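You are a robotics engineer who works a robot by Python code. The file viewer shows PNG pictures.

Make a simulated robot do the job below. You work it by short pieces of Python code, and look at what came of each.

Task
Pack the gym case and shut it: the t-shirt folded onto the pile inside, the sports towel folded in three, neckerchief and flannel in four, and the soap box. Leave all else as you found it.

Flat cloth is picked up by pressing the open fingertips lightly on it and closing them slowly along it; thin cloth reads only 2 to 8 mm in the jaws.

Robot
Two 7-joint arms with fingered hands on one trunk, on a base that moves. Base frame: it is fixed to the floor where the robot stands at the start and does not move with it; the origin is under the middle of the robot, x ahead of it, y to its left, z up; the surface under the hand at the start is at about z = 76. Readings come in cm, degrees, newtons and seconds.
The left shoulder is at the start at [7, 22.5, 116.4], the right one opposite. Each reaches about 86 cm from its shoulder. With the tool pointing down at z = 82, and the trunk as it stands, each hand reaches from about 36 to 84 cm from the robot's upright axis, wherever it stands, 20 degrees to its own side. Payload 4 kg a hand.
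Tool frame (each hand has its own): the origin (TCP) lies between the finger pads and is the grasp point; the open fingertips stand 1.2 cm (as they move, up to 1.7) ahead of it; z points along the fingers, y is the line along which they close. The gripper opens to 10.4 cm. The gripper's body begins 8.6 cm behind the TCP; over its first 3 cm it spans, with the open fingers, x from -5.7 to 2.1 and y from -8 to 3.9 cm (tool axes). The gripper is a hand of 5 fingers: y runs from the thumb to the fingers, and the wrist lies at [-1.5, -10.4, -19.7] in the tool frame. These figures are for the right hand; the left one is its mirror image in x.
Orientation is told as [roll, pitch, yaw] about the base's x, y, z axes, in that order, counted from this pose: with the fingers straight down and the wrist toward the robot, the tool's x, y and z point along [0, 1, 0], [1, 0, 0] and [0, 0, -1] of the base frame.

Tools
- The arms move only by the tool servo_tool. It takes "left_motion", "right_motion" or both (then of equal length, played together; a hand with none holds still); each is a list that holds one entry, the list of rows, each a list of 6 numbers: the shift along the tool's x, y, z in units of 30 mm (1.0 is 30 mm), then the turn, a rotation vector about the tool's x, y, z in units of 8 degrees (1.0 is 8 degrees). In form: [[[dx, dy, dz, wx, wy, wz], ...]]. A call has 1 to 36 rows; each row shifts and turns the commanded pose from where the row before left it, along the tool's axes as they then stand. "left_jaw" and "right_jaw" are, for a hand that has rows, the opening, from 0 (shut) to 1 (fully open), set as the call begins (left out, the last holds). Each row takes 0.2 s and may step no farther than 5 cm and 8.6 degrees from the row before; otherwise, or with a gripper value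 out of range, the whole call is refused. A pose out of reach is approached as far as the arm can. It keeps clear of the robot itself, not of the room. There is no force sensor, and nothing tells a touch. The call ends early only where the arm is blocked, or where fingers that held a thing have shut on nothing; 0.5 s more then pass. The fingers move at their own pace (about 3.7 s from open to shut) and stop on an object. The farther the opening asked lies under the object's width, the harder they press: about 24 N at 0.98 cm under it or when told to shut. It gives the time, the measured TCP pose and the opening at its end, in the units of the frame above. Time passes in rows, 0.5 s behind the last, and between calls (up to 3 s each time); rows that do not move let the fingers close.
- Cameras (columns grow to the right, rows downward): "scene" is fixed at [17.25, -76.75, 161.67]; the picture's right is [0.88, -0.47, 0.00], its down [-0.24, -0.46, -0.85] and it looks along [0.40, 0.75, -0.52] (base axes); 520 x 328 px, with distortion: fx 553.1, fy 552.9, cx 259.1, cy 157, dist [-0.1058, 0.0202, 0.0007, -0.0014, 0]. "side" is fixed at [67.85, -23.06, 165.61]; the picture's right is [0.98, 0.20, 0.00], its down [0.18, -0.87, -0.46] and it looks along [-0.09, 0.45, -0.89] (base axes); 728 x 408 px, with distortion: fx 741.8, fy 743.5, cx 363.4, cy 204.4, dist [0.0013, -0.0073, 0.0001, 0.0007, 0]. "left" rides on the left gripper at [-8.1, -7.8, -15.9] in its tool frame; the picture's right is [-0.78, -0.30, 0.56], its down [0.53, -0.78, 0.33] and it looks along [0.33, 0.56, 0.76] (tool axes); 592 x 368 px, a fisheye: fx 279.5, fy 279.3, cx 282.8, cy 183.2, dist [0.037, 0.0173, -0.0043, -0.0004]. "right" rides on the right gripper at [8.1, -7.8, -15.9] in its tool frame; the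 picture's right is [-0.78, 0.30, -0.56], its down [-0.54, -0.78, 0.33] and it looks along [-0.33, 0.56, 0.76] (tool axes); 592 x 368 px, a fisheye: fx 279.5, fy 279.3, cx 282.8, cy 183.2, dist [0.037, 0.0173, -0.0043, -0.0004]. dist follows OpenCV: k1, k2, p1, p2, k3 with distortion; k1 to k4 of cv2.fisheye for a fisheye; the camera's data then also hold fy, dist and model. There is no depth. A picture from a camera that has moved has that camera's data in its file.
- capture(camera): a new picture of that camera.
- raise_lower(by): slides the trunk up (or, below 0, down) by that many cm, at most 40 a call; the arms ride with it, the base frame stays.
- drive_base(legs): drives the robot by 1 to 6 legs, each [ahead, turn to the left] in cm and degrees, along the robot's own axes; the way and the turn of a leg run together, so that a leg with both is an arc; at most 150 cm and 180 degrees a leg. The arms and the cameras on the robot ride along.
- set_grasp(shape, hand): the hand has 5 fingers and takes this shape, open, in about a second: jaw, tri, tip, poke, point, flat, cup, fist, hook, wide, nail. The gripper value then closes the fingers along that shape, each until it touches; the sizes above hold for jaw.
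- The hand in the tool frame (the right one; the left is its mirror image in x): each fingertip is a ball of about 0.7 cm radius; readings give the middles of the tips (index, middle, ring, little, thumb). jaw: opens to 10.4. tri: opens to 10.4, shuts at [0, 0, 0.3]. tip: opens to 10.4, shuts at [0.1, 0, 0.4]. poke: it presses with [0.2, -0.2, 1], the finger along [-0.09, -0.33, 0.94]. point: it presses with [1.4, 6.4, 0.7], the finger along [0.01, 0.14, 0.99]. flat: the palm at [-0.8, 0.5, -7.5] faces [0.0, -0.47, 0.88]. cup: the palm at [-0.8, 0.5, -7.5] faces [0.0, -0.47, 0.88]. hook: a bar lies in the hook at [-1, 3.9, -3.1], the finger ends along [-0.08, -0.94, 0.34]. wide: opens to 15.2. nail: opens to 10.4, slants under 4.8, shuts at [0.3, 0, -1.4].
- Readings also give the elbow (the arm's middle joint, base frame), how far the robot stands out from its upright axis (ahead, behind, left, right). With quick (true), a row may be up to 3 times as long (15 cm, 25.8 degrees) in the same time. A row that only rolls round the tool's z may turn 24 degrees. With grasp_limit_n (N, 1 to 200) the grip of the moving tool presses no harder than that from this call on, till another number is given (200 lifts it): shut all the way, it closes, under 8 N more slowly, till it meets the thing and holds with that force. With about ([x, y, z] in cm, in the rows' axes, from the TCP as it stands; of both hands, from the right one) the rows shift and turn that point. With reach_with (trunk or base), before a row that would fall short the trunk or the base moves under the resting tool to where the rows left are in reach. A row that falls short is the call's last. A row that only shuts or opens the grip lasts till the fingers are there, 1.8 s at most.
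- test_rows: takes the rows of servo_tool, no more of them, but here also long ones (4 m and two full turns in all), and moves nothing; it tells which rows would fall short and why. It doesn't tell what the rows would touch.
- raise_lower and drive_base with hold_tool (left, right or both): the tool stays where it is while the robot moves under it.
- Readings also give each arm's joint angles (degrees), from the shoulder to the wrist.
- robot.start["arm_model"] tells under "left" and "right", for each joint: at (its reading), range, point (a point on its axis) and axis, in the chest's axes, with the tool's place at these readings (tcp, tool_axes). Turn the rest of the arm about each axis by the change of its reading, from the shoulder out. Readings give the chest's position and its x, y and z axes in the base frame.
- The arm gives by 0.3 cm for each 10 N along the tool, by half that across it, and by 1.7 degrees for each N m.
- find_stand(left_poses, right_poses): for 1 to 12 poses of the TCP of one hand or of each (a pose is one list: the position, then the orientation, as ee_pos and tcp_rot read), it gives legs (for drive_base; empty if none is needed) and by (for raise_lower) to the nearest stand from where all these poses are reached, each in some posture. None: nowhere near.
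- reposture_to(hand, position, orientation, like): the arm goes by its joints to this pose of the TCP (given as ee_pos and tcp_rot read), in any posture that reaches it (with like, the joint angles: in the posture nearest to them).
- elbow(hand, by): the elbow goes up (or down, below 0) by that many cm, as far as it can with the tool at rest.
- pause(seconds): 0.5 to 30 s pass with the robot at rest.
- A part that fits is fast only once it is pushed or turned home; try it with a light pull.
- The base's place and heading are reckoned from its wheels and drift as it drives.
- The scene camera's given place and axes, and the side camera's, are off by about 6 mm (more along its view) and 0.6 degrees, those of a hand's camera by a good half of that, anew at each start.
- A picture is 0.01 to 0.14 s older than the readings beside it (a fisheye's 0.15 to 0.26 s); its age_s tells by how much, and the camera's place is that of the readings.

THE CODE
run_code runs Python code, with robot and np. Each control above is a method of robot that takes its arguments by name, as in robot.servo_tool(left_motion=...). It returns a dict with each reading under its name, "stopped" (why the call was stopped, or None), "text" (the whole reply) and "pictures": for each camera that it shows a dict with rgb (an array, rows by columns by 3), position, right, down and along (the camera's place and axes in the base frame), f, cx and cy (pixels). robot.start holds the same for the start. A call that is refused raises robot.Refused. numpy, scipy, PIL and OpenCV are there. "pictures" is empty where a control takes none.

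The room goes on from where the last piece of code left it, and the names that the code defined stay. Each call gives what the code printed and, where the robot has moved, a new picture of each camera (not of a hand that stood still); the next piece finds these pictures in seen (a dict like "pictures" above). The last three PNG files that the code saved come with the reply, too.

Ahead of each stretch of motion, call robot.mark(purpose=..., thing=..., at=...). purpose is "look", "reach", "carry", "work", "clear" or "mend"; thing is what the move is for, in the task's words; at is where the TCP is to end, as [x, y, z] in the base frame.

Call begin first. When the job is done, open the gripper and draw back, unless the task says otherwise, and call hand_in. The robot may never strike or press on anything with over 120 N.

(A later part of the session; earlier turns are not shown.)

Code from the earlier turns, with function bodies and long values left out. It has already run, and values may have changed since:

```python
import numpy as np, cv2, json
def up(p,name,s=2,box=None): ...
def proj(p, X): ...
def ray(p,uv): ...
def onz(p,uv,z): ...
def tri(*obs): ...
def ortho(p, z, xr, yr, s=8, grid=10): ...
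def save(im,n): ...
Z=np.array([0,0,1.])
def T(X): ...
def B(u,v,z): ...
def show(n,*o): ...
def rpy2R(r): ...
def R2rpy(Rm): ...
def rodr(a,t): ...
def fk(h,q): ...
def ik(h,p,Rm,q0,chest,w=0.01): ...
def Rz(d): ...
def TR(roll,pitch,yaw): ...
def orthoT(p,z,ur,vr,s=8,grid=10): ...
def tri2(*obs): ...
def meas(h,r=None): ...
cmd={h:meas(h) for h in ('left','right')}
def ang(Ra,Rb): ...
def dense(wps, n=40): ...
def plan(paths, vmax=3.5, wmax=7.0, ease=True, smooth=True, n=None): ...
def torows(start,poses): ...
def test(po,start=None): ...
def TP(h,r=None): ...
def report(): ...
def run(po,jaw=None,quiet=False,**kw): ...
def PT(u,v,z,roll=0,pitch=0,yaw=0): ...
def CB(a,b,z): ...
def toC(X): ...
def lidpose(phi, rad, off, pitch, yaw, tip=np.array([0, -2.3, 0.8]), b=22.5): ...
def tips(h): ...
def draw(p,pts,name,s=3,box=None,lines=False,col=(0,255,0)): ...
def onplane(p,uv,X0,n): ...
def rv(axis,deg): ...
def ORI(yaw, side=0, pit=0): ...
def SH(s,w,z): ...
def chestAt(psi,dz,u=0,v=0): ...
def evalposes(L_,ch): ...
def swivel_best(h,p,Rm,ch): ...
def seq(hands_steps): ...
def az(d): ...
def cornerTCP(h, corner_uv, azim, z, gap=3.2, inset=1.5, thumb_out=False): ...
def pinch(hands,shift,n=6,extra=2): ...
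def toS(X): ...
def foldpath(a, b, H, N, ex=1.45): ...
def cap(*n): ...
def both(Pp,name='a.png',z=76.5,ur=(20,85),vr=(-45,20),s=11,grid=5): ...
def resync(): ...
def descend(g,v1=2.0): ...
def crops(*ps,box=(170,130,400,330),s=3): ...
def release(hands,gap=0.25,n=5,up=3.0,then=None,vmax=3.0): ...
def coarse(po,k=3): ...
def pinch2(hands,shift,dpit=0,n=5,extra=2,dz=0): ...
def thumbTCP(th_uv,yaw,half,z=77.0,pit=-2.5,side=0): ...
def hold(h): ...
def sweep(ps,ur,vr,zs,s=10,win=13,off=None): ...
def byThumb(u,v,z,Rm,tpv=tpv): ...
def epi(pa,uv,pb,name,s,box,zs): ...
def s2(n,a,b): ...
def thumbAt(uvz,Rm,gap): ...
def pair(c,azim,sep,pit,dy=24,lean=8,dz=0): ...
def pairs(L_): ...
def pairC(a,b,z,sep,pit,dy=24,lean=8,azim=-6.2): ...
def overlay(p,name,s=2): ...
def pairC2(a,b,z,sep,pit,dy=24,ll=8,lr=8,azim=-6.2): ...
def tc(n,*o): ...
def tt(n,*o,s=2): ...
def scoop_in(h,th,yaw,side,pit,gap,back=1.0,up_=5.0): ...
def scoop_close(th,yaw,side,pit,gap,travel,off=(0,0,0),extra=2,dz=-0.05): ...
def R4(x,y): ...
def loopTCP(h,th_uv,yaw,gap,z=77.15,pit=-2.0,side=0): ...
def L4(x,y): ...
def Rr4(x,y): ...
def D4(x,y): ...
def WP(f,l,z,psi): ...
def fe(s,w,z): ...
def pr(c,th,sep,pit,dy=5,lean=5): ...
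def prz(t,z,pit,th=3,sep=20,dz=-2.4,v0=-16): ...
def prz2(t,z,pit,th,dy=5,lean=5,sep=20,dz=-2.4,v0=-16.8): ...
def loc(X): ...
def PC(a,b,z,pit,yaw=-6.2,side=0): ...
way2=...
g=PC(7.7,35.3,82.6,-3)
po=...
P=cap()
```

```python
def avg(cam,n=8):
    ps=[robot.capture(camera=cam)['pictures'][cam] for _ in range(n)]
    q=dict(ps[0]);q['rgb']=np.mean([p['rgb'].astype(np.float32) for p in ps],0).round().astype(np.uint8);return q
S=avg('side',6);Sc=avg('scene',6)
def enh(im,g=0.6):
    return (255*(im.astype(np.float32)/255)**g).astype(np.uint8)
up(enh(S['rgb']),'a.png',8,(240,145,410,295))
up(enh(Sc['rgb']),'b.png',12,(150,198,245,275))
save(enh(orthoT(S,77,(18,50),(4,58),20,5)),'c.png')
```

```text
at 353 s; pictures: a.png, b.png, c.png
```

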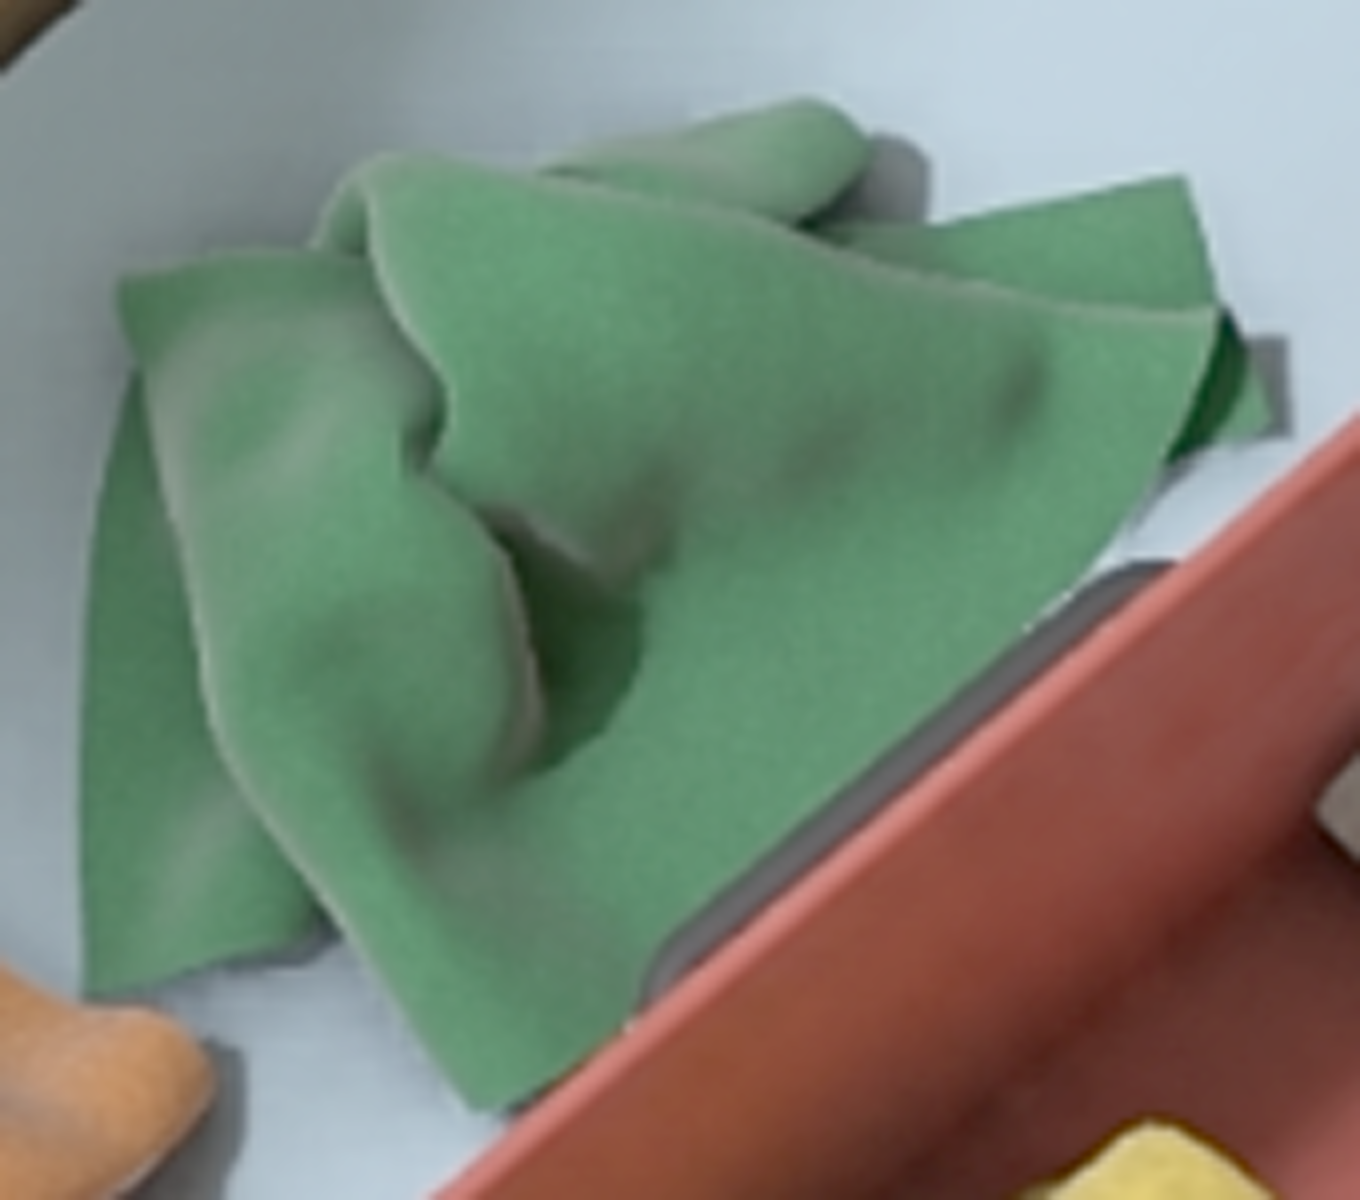

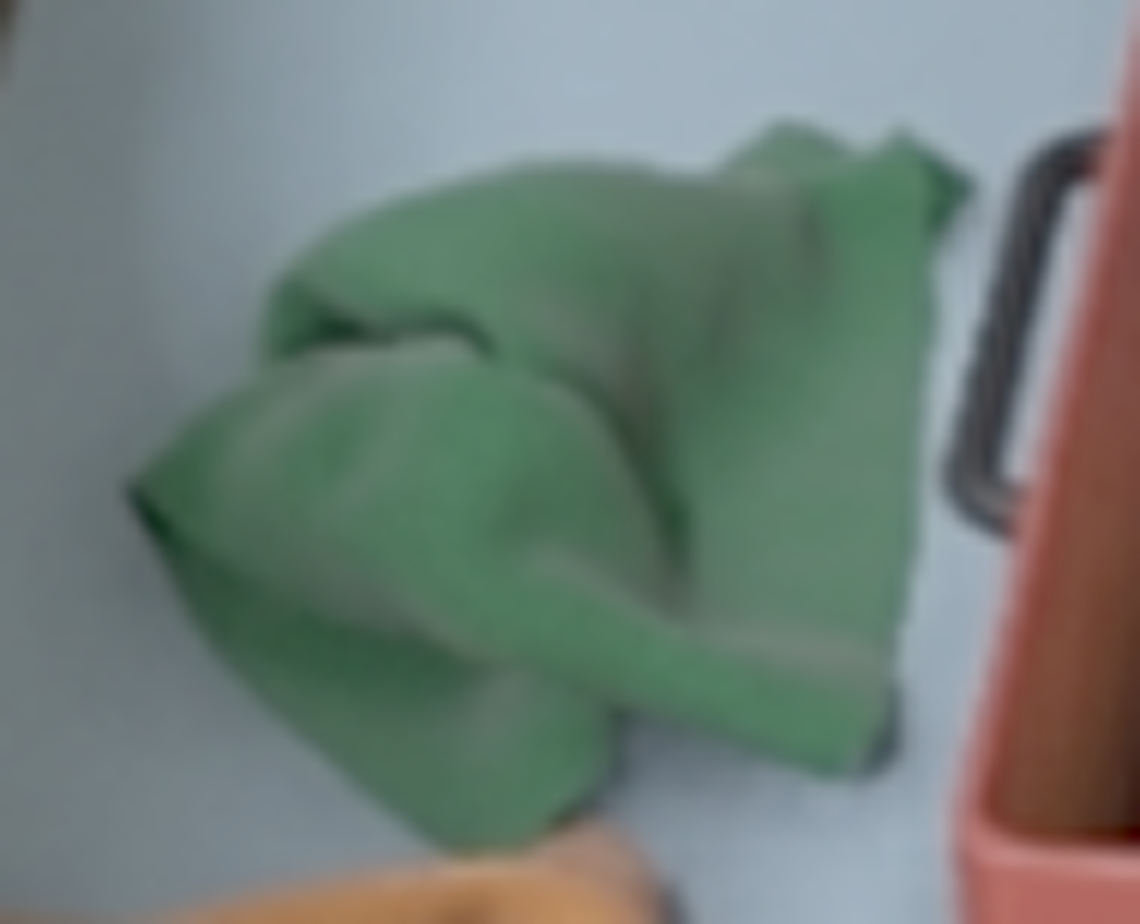

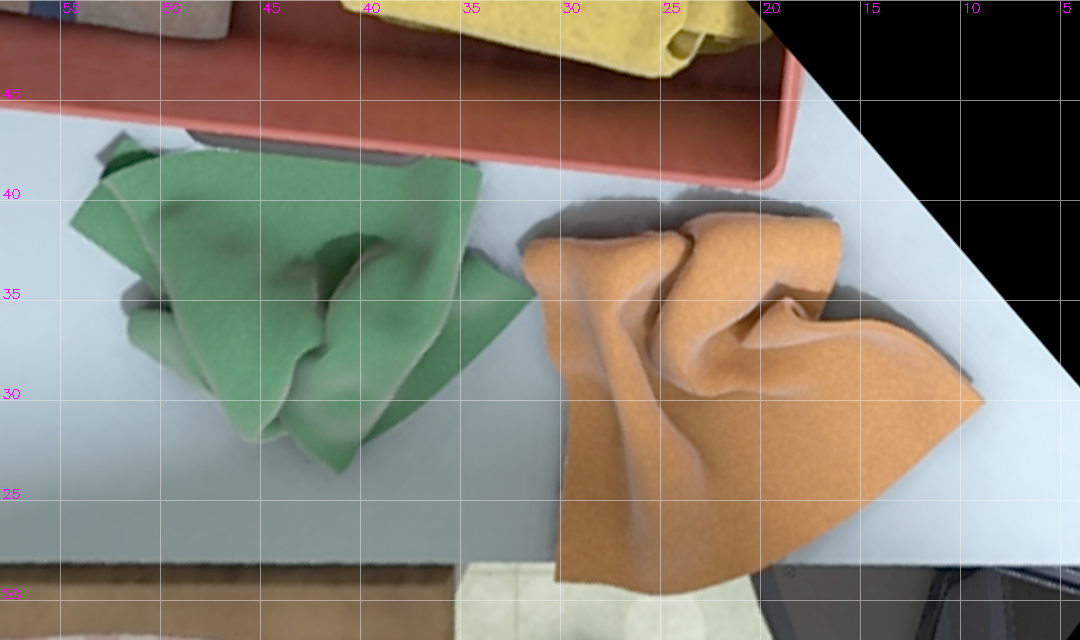

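```python
A=np.array([35.0,31.3,0]);e1=az(132);e2=az(45)
th=A+e1*7.0+e2*1.2
g=loopTCP('left',th[:2],-48,4.2)
print(T(g[0]))
for psi in (-17,-5,10):
    print(psi);evalposes([('A',"left",g[0],g[1])],chestAt(psi,0))
way=[(B(42,46,97),ORI(-22,0,-3)),(g[0]+Z*12,g[1]),g]
po=plan({'left':way});print(test(po))
def ts(n,uv8,z,box=(240,145),s=8): print(n,T(onz(S,np.array(uv8)/s+np.array(box)-0.5+0.5/s,z)))
ts('A',(82,1000),76.3);ts('e2',(325,925),76.8);ts('e1mid',(80,700),76.4);ts('e1end',(135,375),76.5);ts('C',(1185,178),76.3)
def t2(n,a,b):
    X,e=tri((S,np.array(a)/8+np.array((240,145))-0.44),(Sc,np.array(b)/12+np.array((150,198))-0.46));print(n,T(X),e)
t2('B',(120,285),(130,490));t2('f1',(480,1110),(840,775));t2('f2',(1215,315),(905,135));t2('D',(1270,420),(970,190));t2('C',(1185,178),(790,122));t2('top',(365,185),(295,280))
```

```text
[33.1 35.2 77.2]
-17
  A         left   e=0.0 mg=22 q=[40, 113, -107, 122, 36, 13, 20] elbow=[ 15.1  51.5 124.4] wrist=[26.8 44.5 96.5]
-5
  A         left   e=0.0 mg=23 q=[75, 103, -121, 121, 107, -17, -54] elbow=[  5.7  54.7 116.9] wrist=[26.8 44.5 96.5]
10
  A         left   e=0.0 mg=28 q=[7, 77, -37, 116, 88, -35, -38] elbow=[  0.   55.2 108.1] wrist=[26.8 44.5 96.5]
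every row is in reach
left fingertips at the last pose, as now bent (base frame): [[46.1, 12.1, 76.9], [47.7, 12.6, 76.9], [49.3, 12.9, 77.3], [50.8, 13.1, 78.5], [45.4, 17.4, 76.8]]
A [35.  31.3 76.3]
e2 [37.2 34.7 76.8]
e1mid [31.2 35.1 76.4]
e1end [27.6 40.1 76.5]
C [38.6 54.9 76.3]
B [27.6 40.2 79.3] [0.05, 0.05]
f1 [41.8 33.7 78.2] [0.05, 0.05]
f2 [41.9 51.7 79.6] [0.01, 0.01]
D [43.3 51.3 78.3] [0.12, 0.12]
C [39.2 54.1 78. ] [0.01, 0.01]
top [30.6 43.3 82. ] [0.0, 0.0]
at 353 s; pictures: scene, side
```

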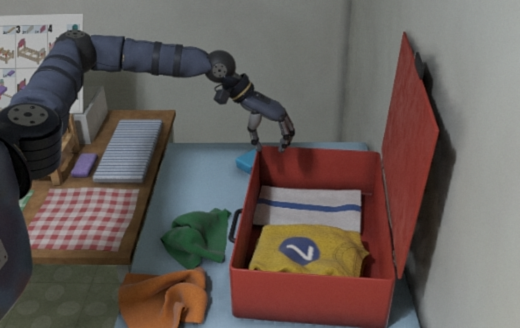

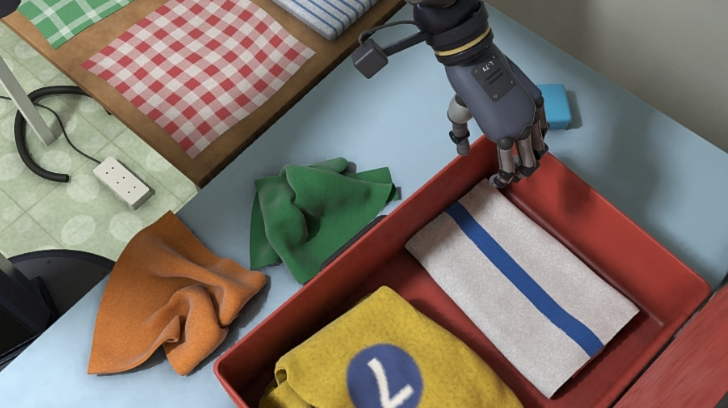

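```python
way=[(B(43,46,96.5),ORI(-22,0,-3)),(B(34.5,36.5,88),g[1])]
po=plan({'left':way},vmax=3.0,wmax=6.5)
robot.mark(purpose='reach',thing='neckerchief',at=g[0].tolist())
r=run(po,{'left':0.404})
P=cap('left');L1=avg('left',4)
up(enh(L1['rgb']),'a.png',2);save(enh(orthoT(L1,76.5,(20,48),(24,58),28,2)),'b.png')
```

```text
left [34.5 36.6 88. ] [  0.4  -2.1 -48. ] gap 4.15 err [-0.04  0.09  0.01] 0.4 q [86.7, 136.3, -108.5, 128.4, 111.6, -44.5, -55.9] elbow [ -1.3  49.1 117.1]
right [ 56.  -33.9  93.1] [  4.8 -11.7   4.9] gap 3.06 err [-0.05  0.1   0.1 ] 0.4 q [103.5, 45.6, -120.2, 98.4, 58.6, -27.0, 56.2] elbow [ 16.4 -51.9 121.2]
t 355.1 stopped None chest [0.02, 0.0, 116.46]
at 355 s; pictures: scene, left, side, a.png, b.png
```

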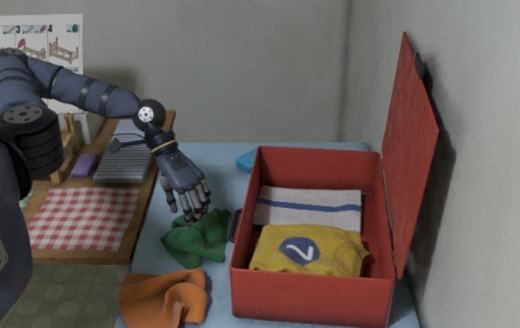

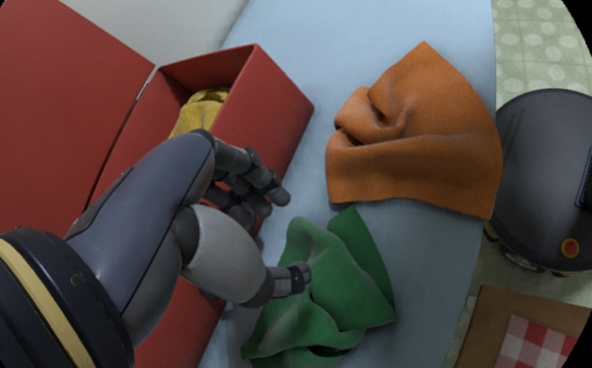

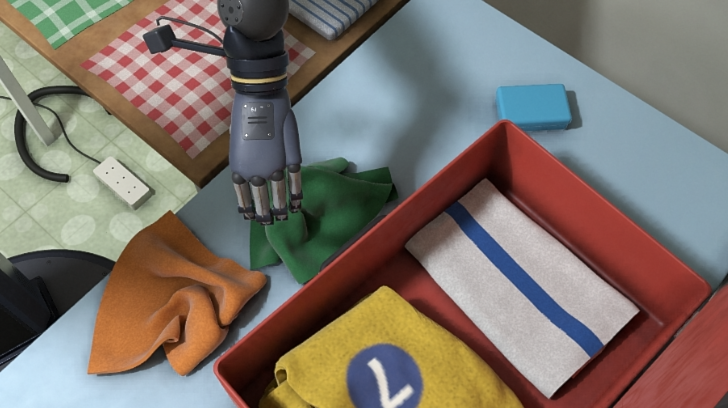

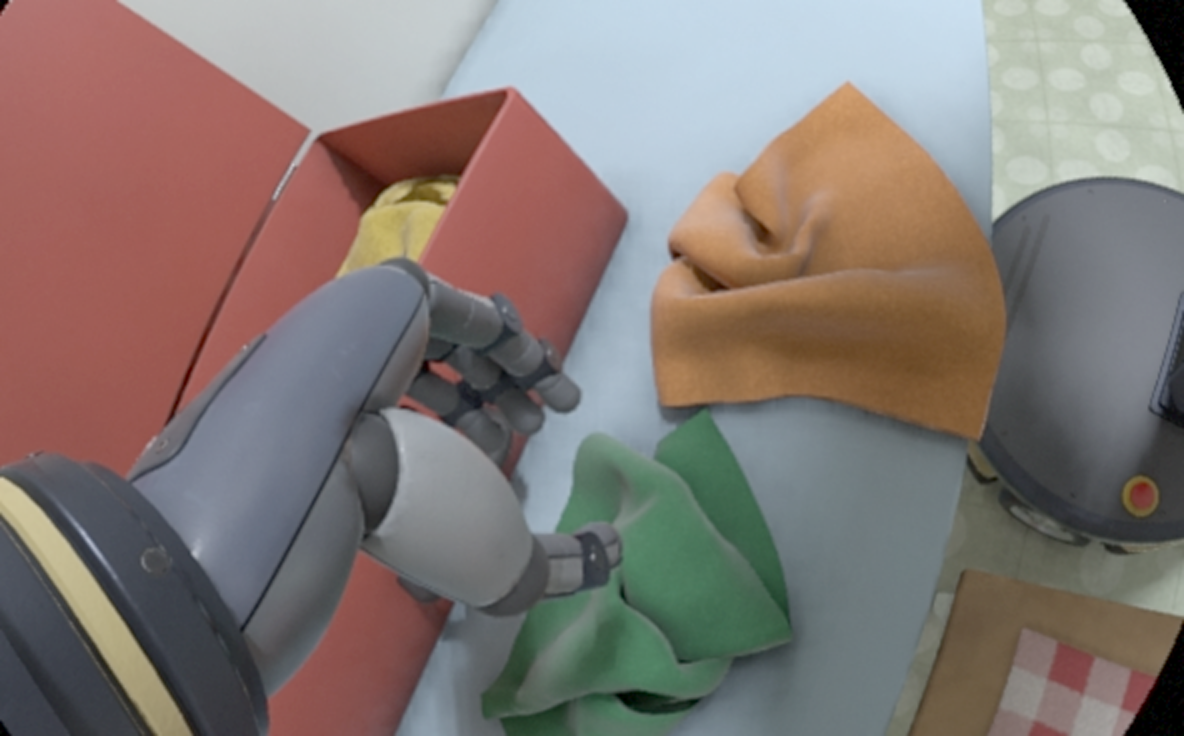

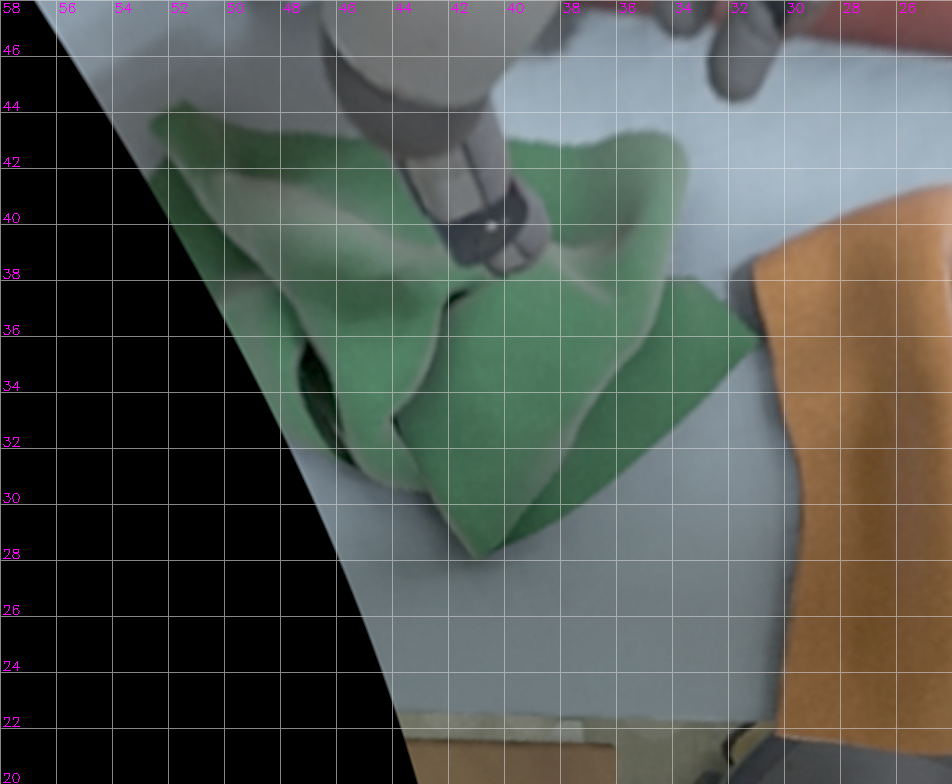

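```python
A=np.array([35.6,31.05,0]);e1=az(129);n1=az(39)
th=A+e1*6.85+n1*1.15
g=loopTCP('left',th[:2],-51,4.15,side=3)
print(T(g[0]))
po=descend({'left':g},v1=2.2)
robot.mark(purpose='reach',thing='neckerchief',at=g[0].tolist())
r=run(po);print(T(tips('left')[0]),[T(x) for x in tips('left')])
r=pinch2(['left'],0.0,n=7);print(hold('left'))
P=cap('left','side');up(enh(P['left']['rgb']),'a.png',2)
```

```text
[34.  34.9 77.2]
left [34.  34.9 77.3] [  3.   -1.9 -50.9] gap 4.18 err [0.   0.08 0.17] 0.2 q [92.2, 128.2, -133.0, 122.4, 103.5, -26.9, -63.4] elbow [  2.7  50.8 114.4]
right [ 56.  -33.9  93.1] [  4.8 -11.7   4.9] gap 3.06 err [-0.04  0.09  0.12] 0.4 q [103.6, 45.6, -120.2, 98.4, 58.6, -27.0, 56.2] elbow [ 16.4 -51.9 121.2]
t 357.1 stopped None chest [0.0, -0.01, 116.46]
[35.4 32.4 77. ] [array([35.4, 32.4, 77. ]), array([36.6, 33.4, 77. ]), array([37.9, 34.5, 77.6]), array([39.1, 35.3, 78.8]), array([32.2, 37.2, 76.9])]
left [34.  34.9 77.2] [  3.   -1.9 -50.9] gap 0.0 err [-0.03  0.09  0.08] 0.2 q [92.2, 128.1, -133.2, 122.3, 103.4, -26.8, -63.5] elbow [  2.7  50.8 114.3]
right [ 56.  -33.9  93.1] [  4.8 -11.7   4.9] gap 3.06 err [-0.04  0.08  0.12] 0.4 q [103.6, 45.6, -120.2, 98.4, 58.7, -27.0, 56.2] elbow [ 16.4 -51.9 121.2]
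t 361.1 stopped None chest [0.01, -0.01, 116.45]
left [[-0.61, -0.3, 0.21], [1.4, -0.07, 0.44], [2.78, -0.06, 0.05], [4.23, 0.08, -1.25], [0.26, 0.15, 0.09]]
[0.99, 1.21]
at 361 s; pictures: scene, left, side, a.png
```

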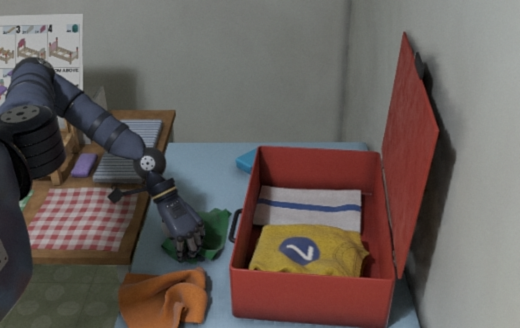

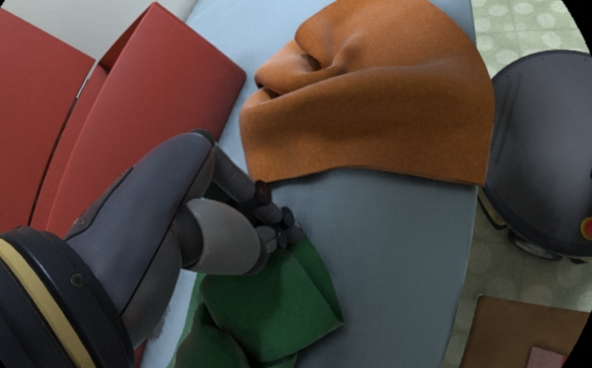

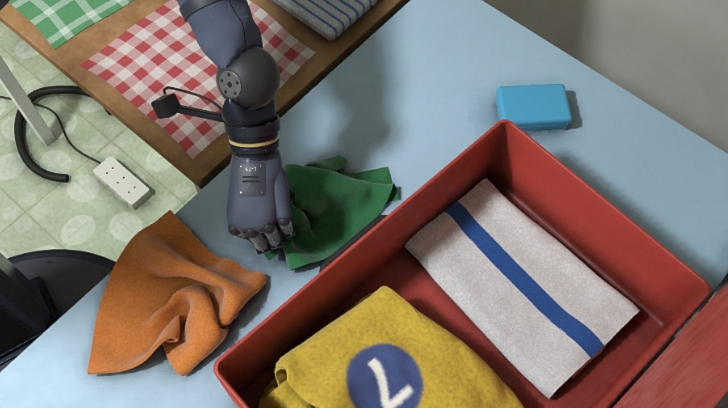

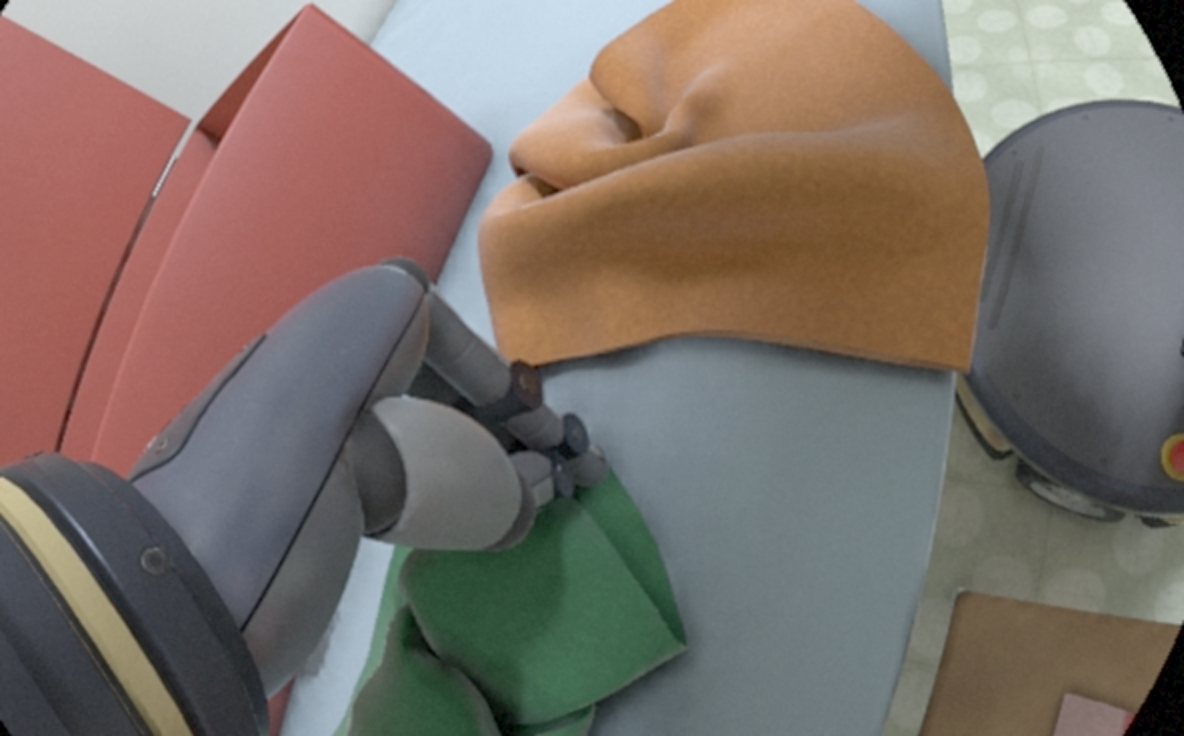

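```python
S2=avg('side',5);L2=avg('left',4)
up(enh(S2['rgb']),'a.png',7,(225,145,410,295));up(enh(L2['rgb']),'b.png',6,(200,170,380,368));save(enh(orthoT(L2,76.4,(24,44),(26,50),36,2)),'c.png')
```

```text
at 361 s; pictures: a.png, b.png, c.png
```

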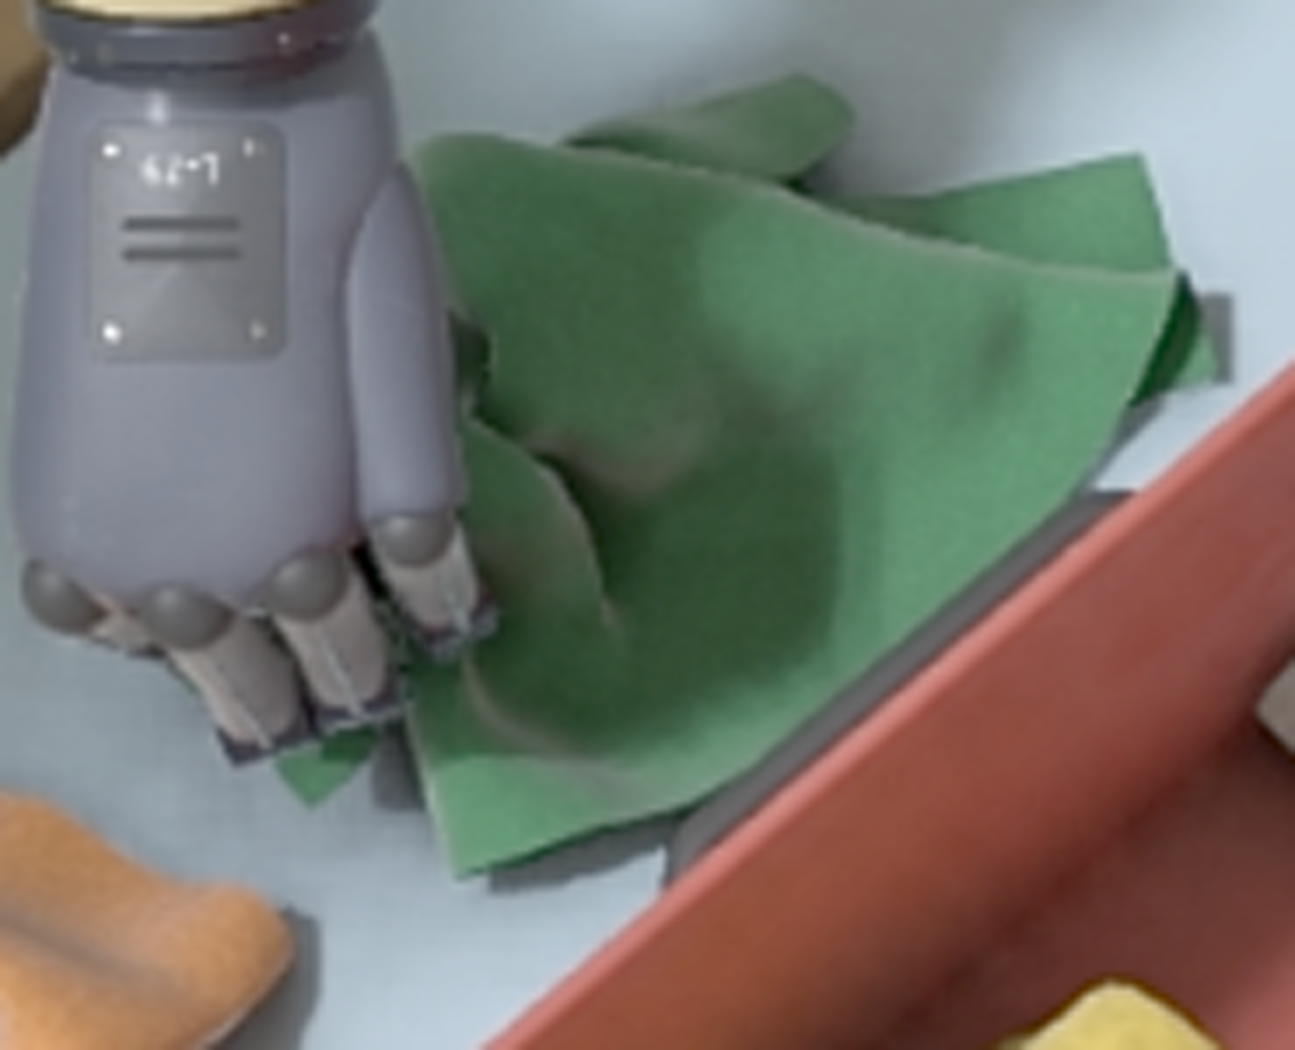

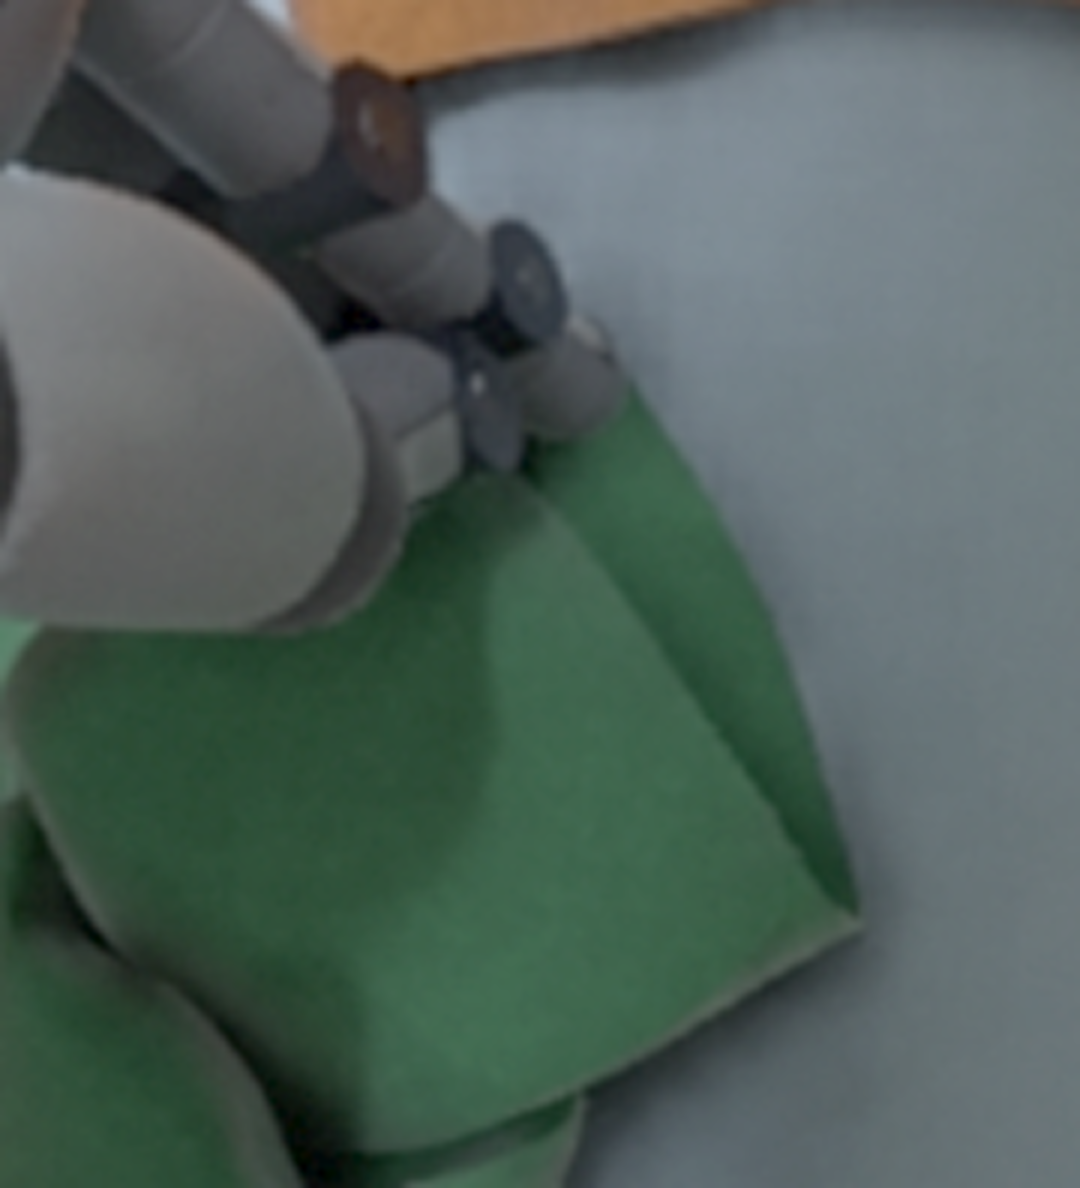

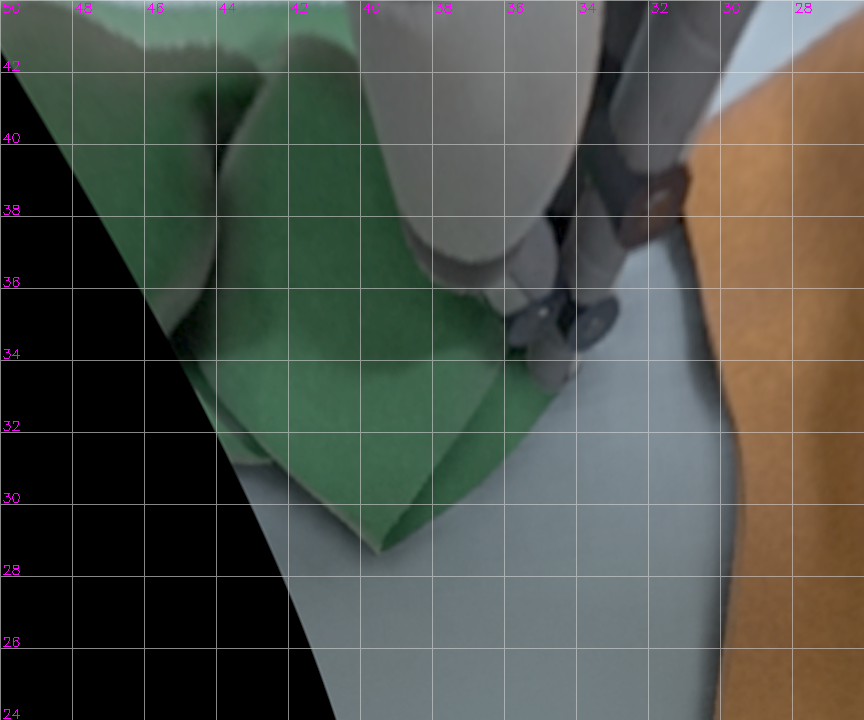

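```python
p,Rm=cmd['left']
po={'left':[(p+Z*z,Rm) for z in (0.4,1.2,2.2,3.2,4.0)]}
robot.mark(purpose='work',thing='neckerchief',at=po['left'][-1][0].tolist())
r=run(po);print(hold('left'))
S2=avg('side',5);L2=avg('left',4)
up(enh(S2['rgb']),'a.png',7,(225,145,410,295));up(enh(L2['rgb']),'b.png',6,(200,170,380,368))
```

```text
left [33.9 35.  81.2] [  3.   -1.9 -51.4] gap 0.0 err [-0.07  0.1   0.06] 0.3 q [88.5, 131.8, -123.4, 127.0, 104.4, -32.7, -60.7] elbow [  0.9  50.1 115.7]
right [ 56.  -33.9  93.1] [  4.8 -11.7   4.9] gap 3.06 err [-0.03  0.08  0.12] 0.4 q [103.9, 45.7, -120.3, 98.4, 59.1, -27.1, 55.9] elbow [ 16.4 -51.9 121.1]
t 362.6 stopped None chest [0.02, -0.01, 116.22]
[0.93, 0.97]
at 363 s; pictures: scene, left, side, a.png, b.png
```

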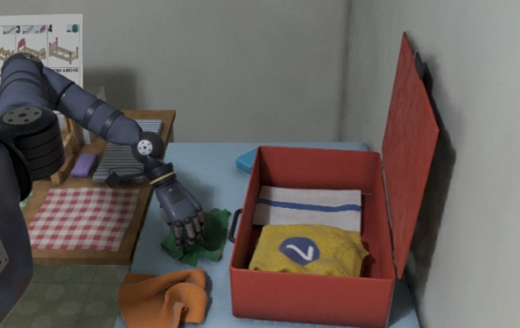

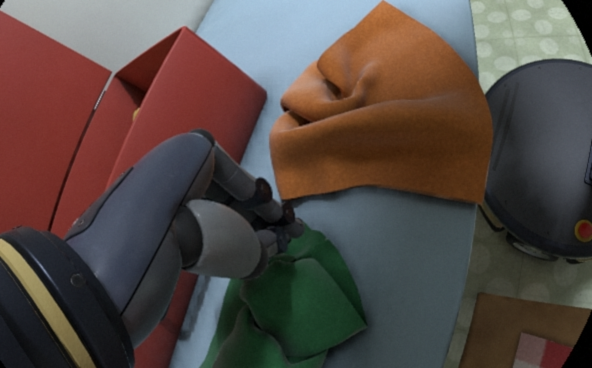

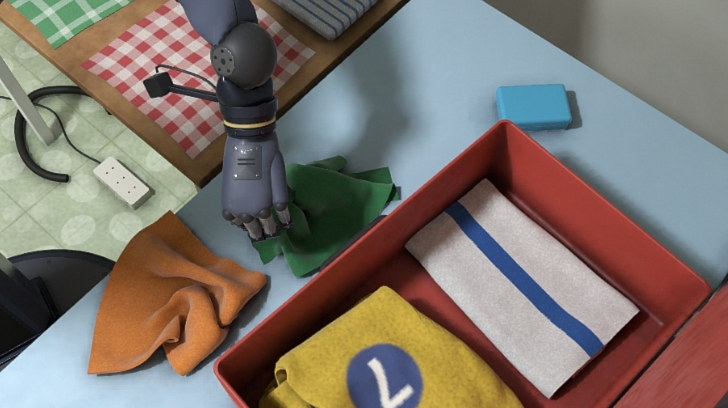

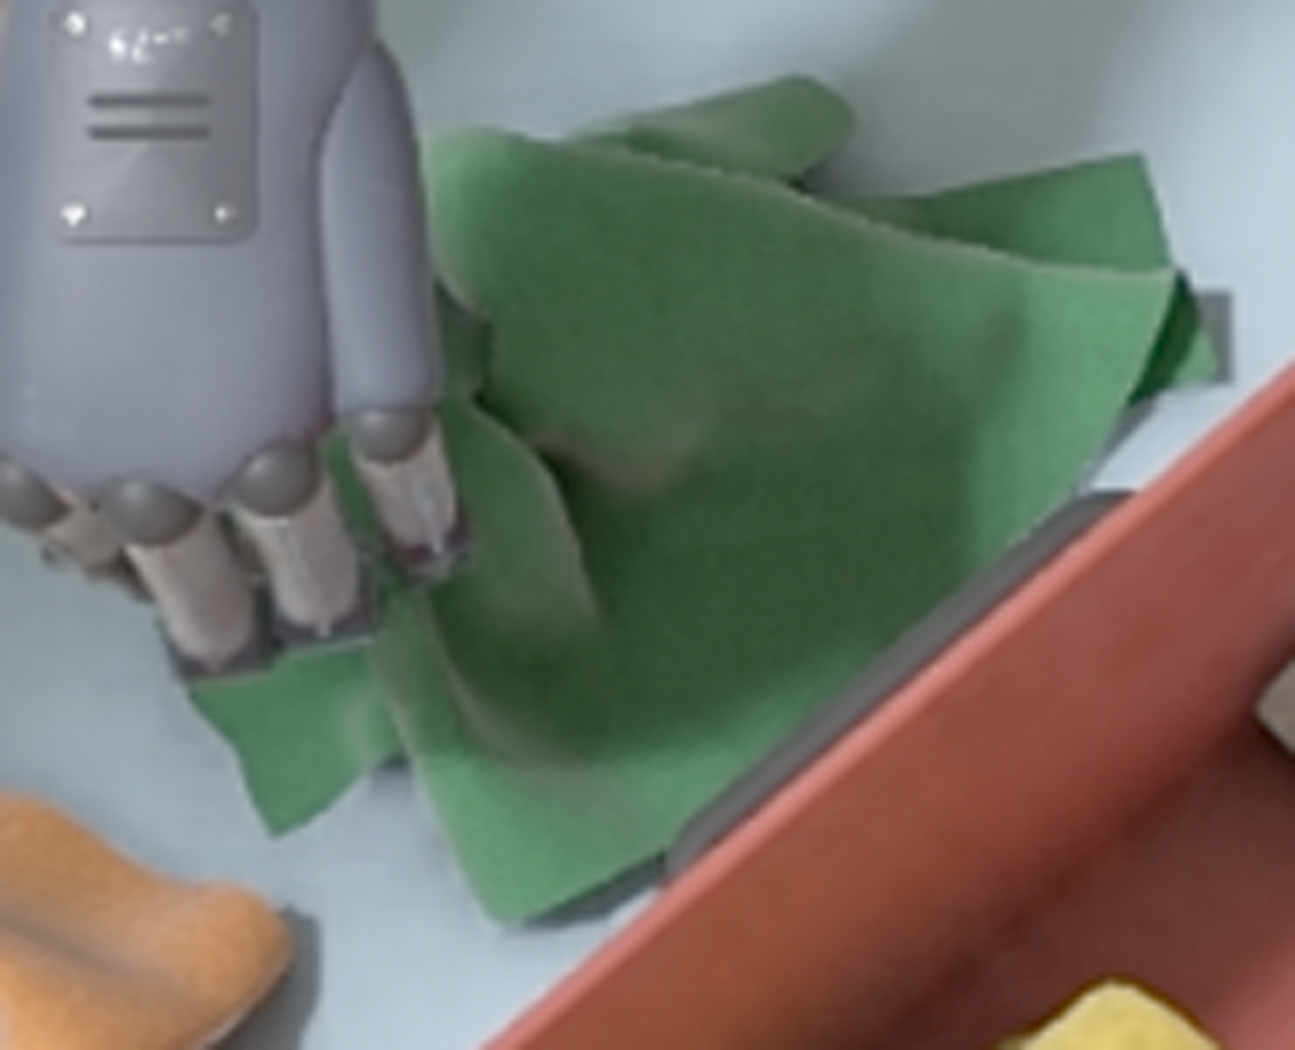

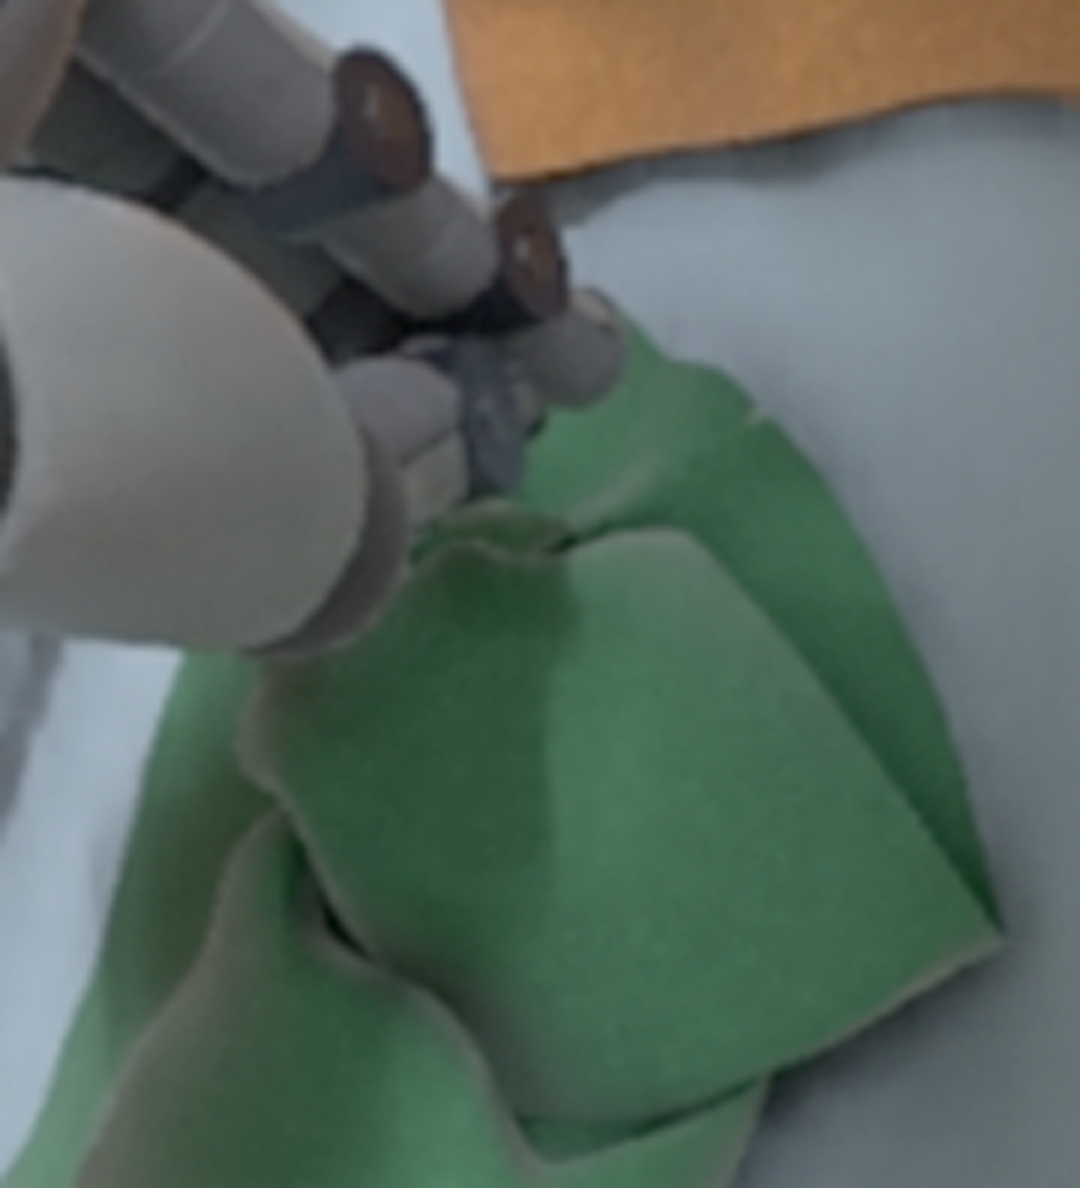

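```python
up(enh(L2['rgb']),'a.png',2)
save(np.hstack([enh(orthoT(L2,78,(24,44),(28,50),30,2)),enh(orthoT(S,78,(24,44),(28,50),30,2))]),'b.png')
for n,a,b in (('B',(200+1000/6,170+935/6),(200+860/6,170+920/6)),):
    for z in (77,78,79): print(z,T(onz(L2,np.array(a),z)))
X,e=tri((L1,np.array((791,641))/2),(S,np.array((120,285))/8+np.array((240,145))-0.44));print('B before',T(X),e)
```

```text
77 [28.3 39.9 77. ]
78 [28.  39.7 78. ]
79 [27.6 39.5 79. ]
B before [27.5 40.6 79. ] [0.21, 0.21]
at 363 s; pictures: a.png, b.png
```

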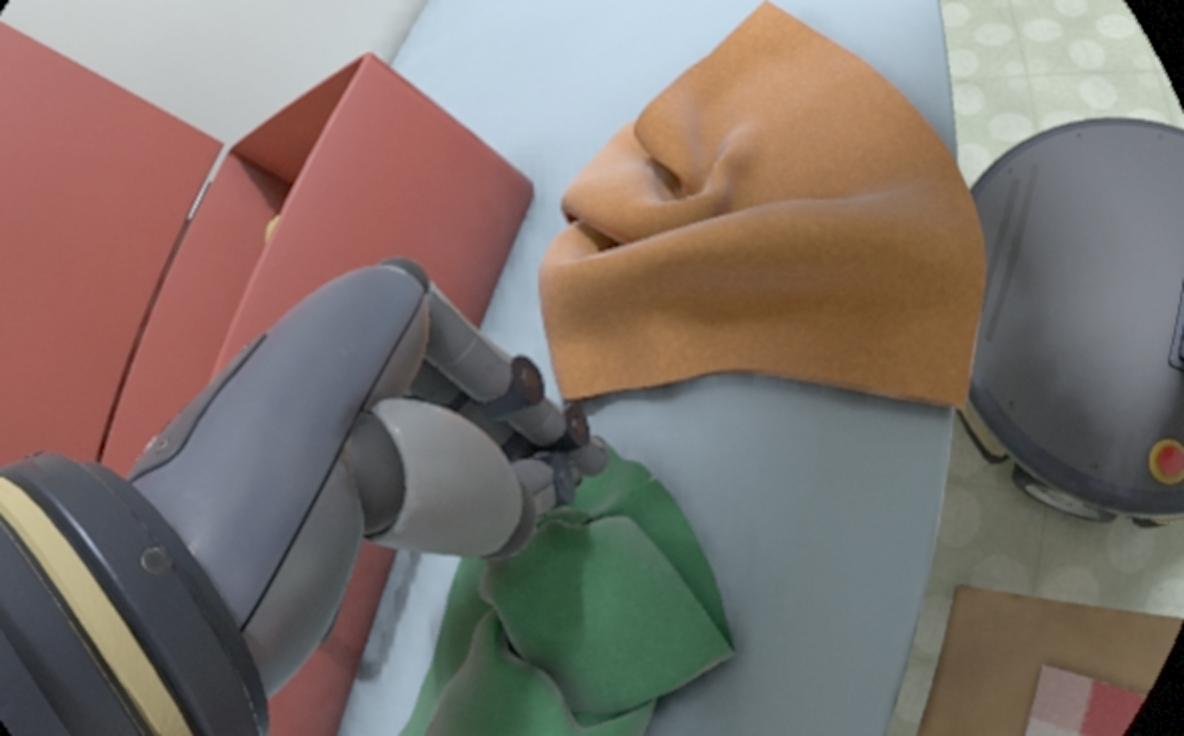

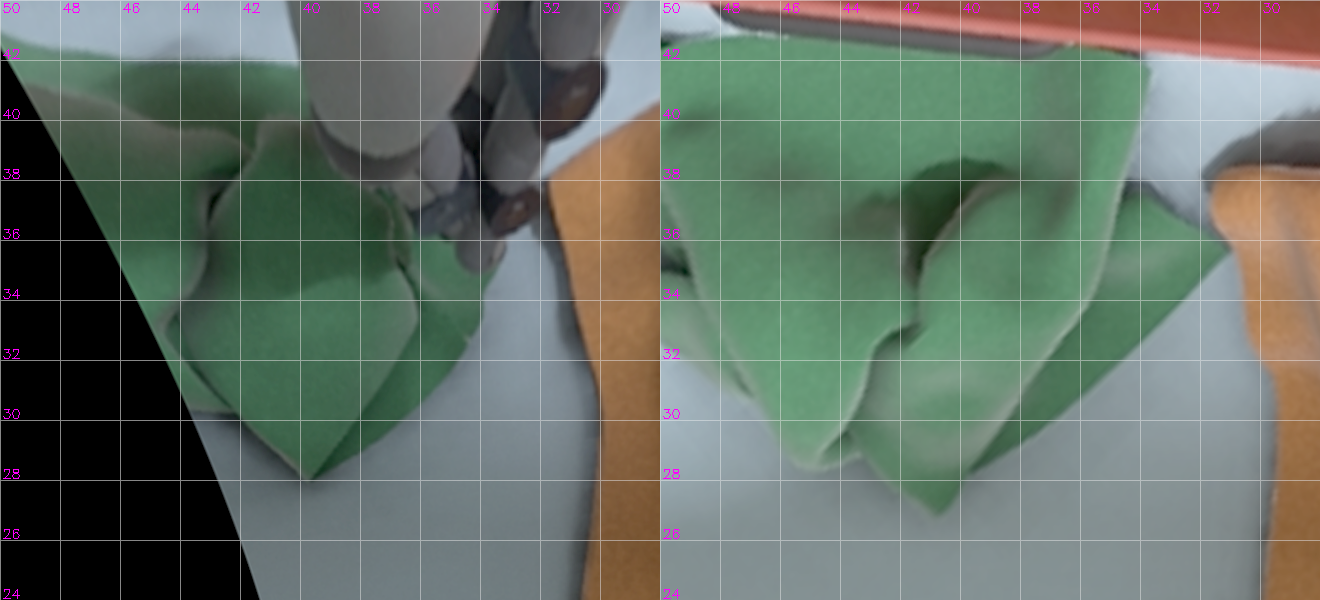

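```python
yaw=-64
g=(B(30.4,39.3,77.35),ORI(yaw,0,-2))
way=[(B(32.6,37,83.3),ORI(-57,1,-2)),(B(30.5,39.2,83),g[1]),(g[0]+Z*1.2,g[1]),g]
po=plan({'left':way},vmax=1.4,wmax=4)
print(len(po['left']),test(po)[:80])
robot.mark(purpose='mend',thing='neckerchief',at=g[0].tolist())
r=run(po,{'left':0.54});print([T(x) for x in tips('left')])
up(enh(avg('left',3)['rgb']),'a.png',6,(200,170,380,368))
r=pinch2(['left'],0.0,n=9);print(hold('left'))
up(enh(avg('left',3)['rgb']),'b.png',6,(200,170,380,368))
```

```text
10 every row is in reach
left fingertips at the last pose, as now bent (base frame)
left [30.3 39.4 77.4] [  0.1  -2.1 -63.9] gap 5.56 err [-0.08  0.12  0.01] 0.2 q [96.0, 133.6, -129.3, 112.9, 117.2, -49.2, -89.0] elbow [1.000e-01 4.960e+01 1.127e+02]
right [ 56.  -33.9  93.1] [  4.8 -11.7   4.9] gap 3.06 err [-0.03  0.09  0.11] 0.4 q [103.9, 45.7, -120.3, 98.4, 59.1, -27.1, 55.9] elbow [ 16.4 -51.9 121.1]
t 365.7 stopped None chest [0.03, 0.0, 116.22]
[array([31.3, 36. , 77.1]), array([32.8, 36.7, 77. ]), array([34.5, 37.4, 77.5]), array([35.7, 37.9, 78.7]), array([28.8, 42.7, 77. ])]
left [30.4 39.4 77.5] [  0.1  -2.1 -63.9] gap 0.0 err [-0.05  0.06  0.14] 0.2 q [95.9, 133.6, -129.0, 113.1, 117.2, -49.2, -88.8] elbow [1.000e-01 4.960e+01 1.128e+02]
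right [ 56.  -33.9  93.1] [  4.8 -11.7   4.9] gap 3.06 err [-0.04  0.06  0.11] 0.4 q [103.9, 45.7, -120.3, 98.4, 59.1, -27.1, 55.9] elbow [ 16.4 -51.9 121.1]
t 370.2 stopped None chest [-0.01, -0.03, 116.22]
left [[-0.64, 0.53, 0.51], [1.39, 0.17, 0.56], [2.85, 0.03, -0.03], [4.26, 0.2, -1.24], [0.0, -1.01, 0.36]]
[1.67, 1.83]
at 370 s; pictures: scene, left, side, a.png, b.png
```

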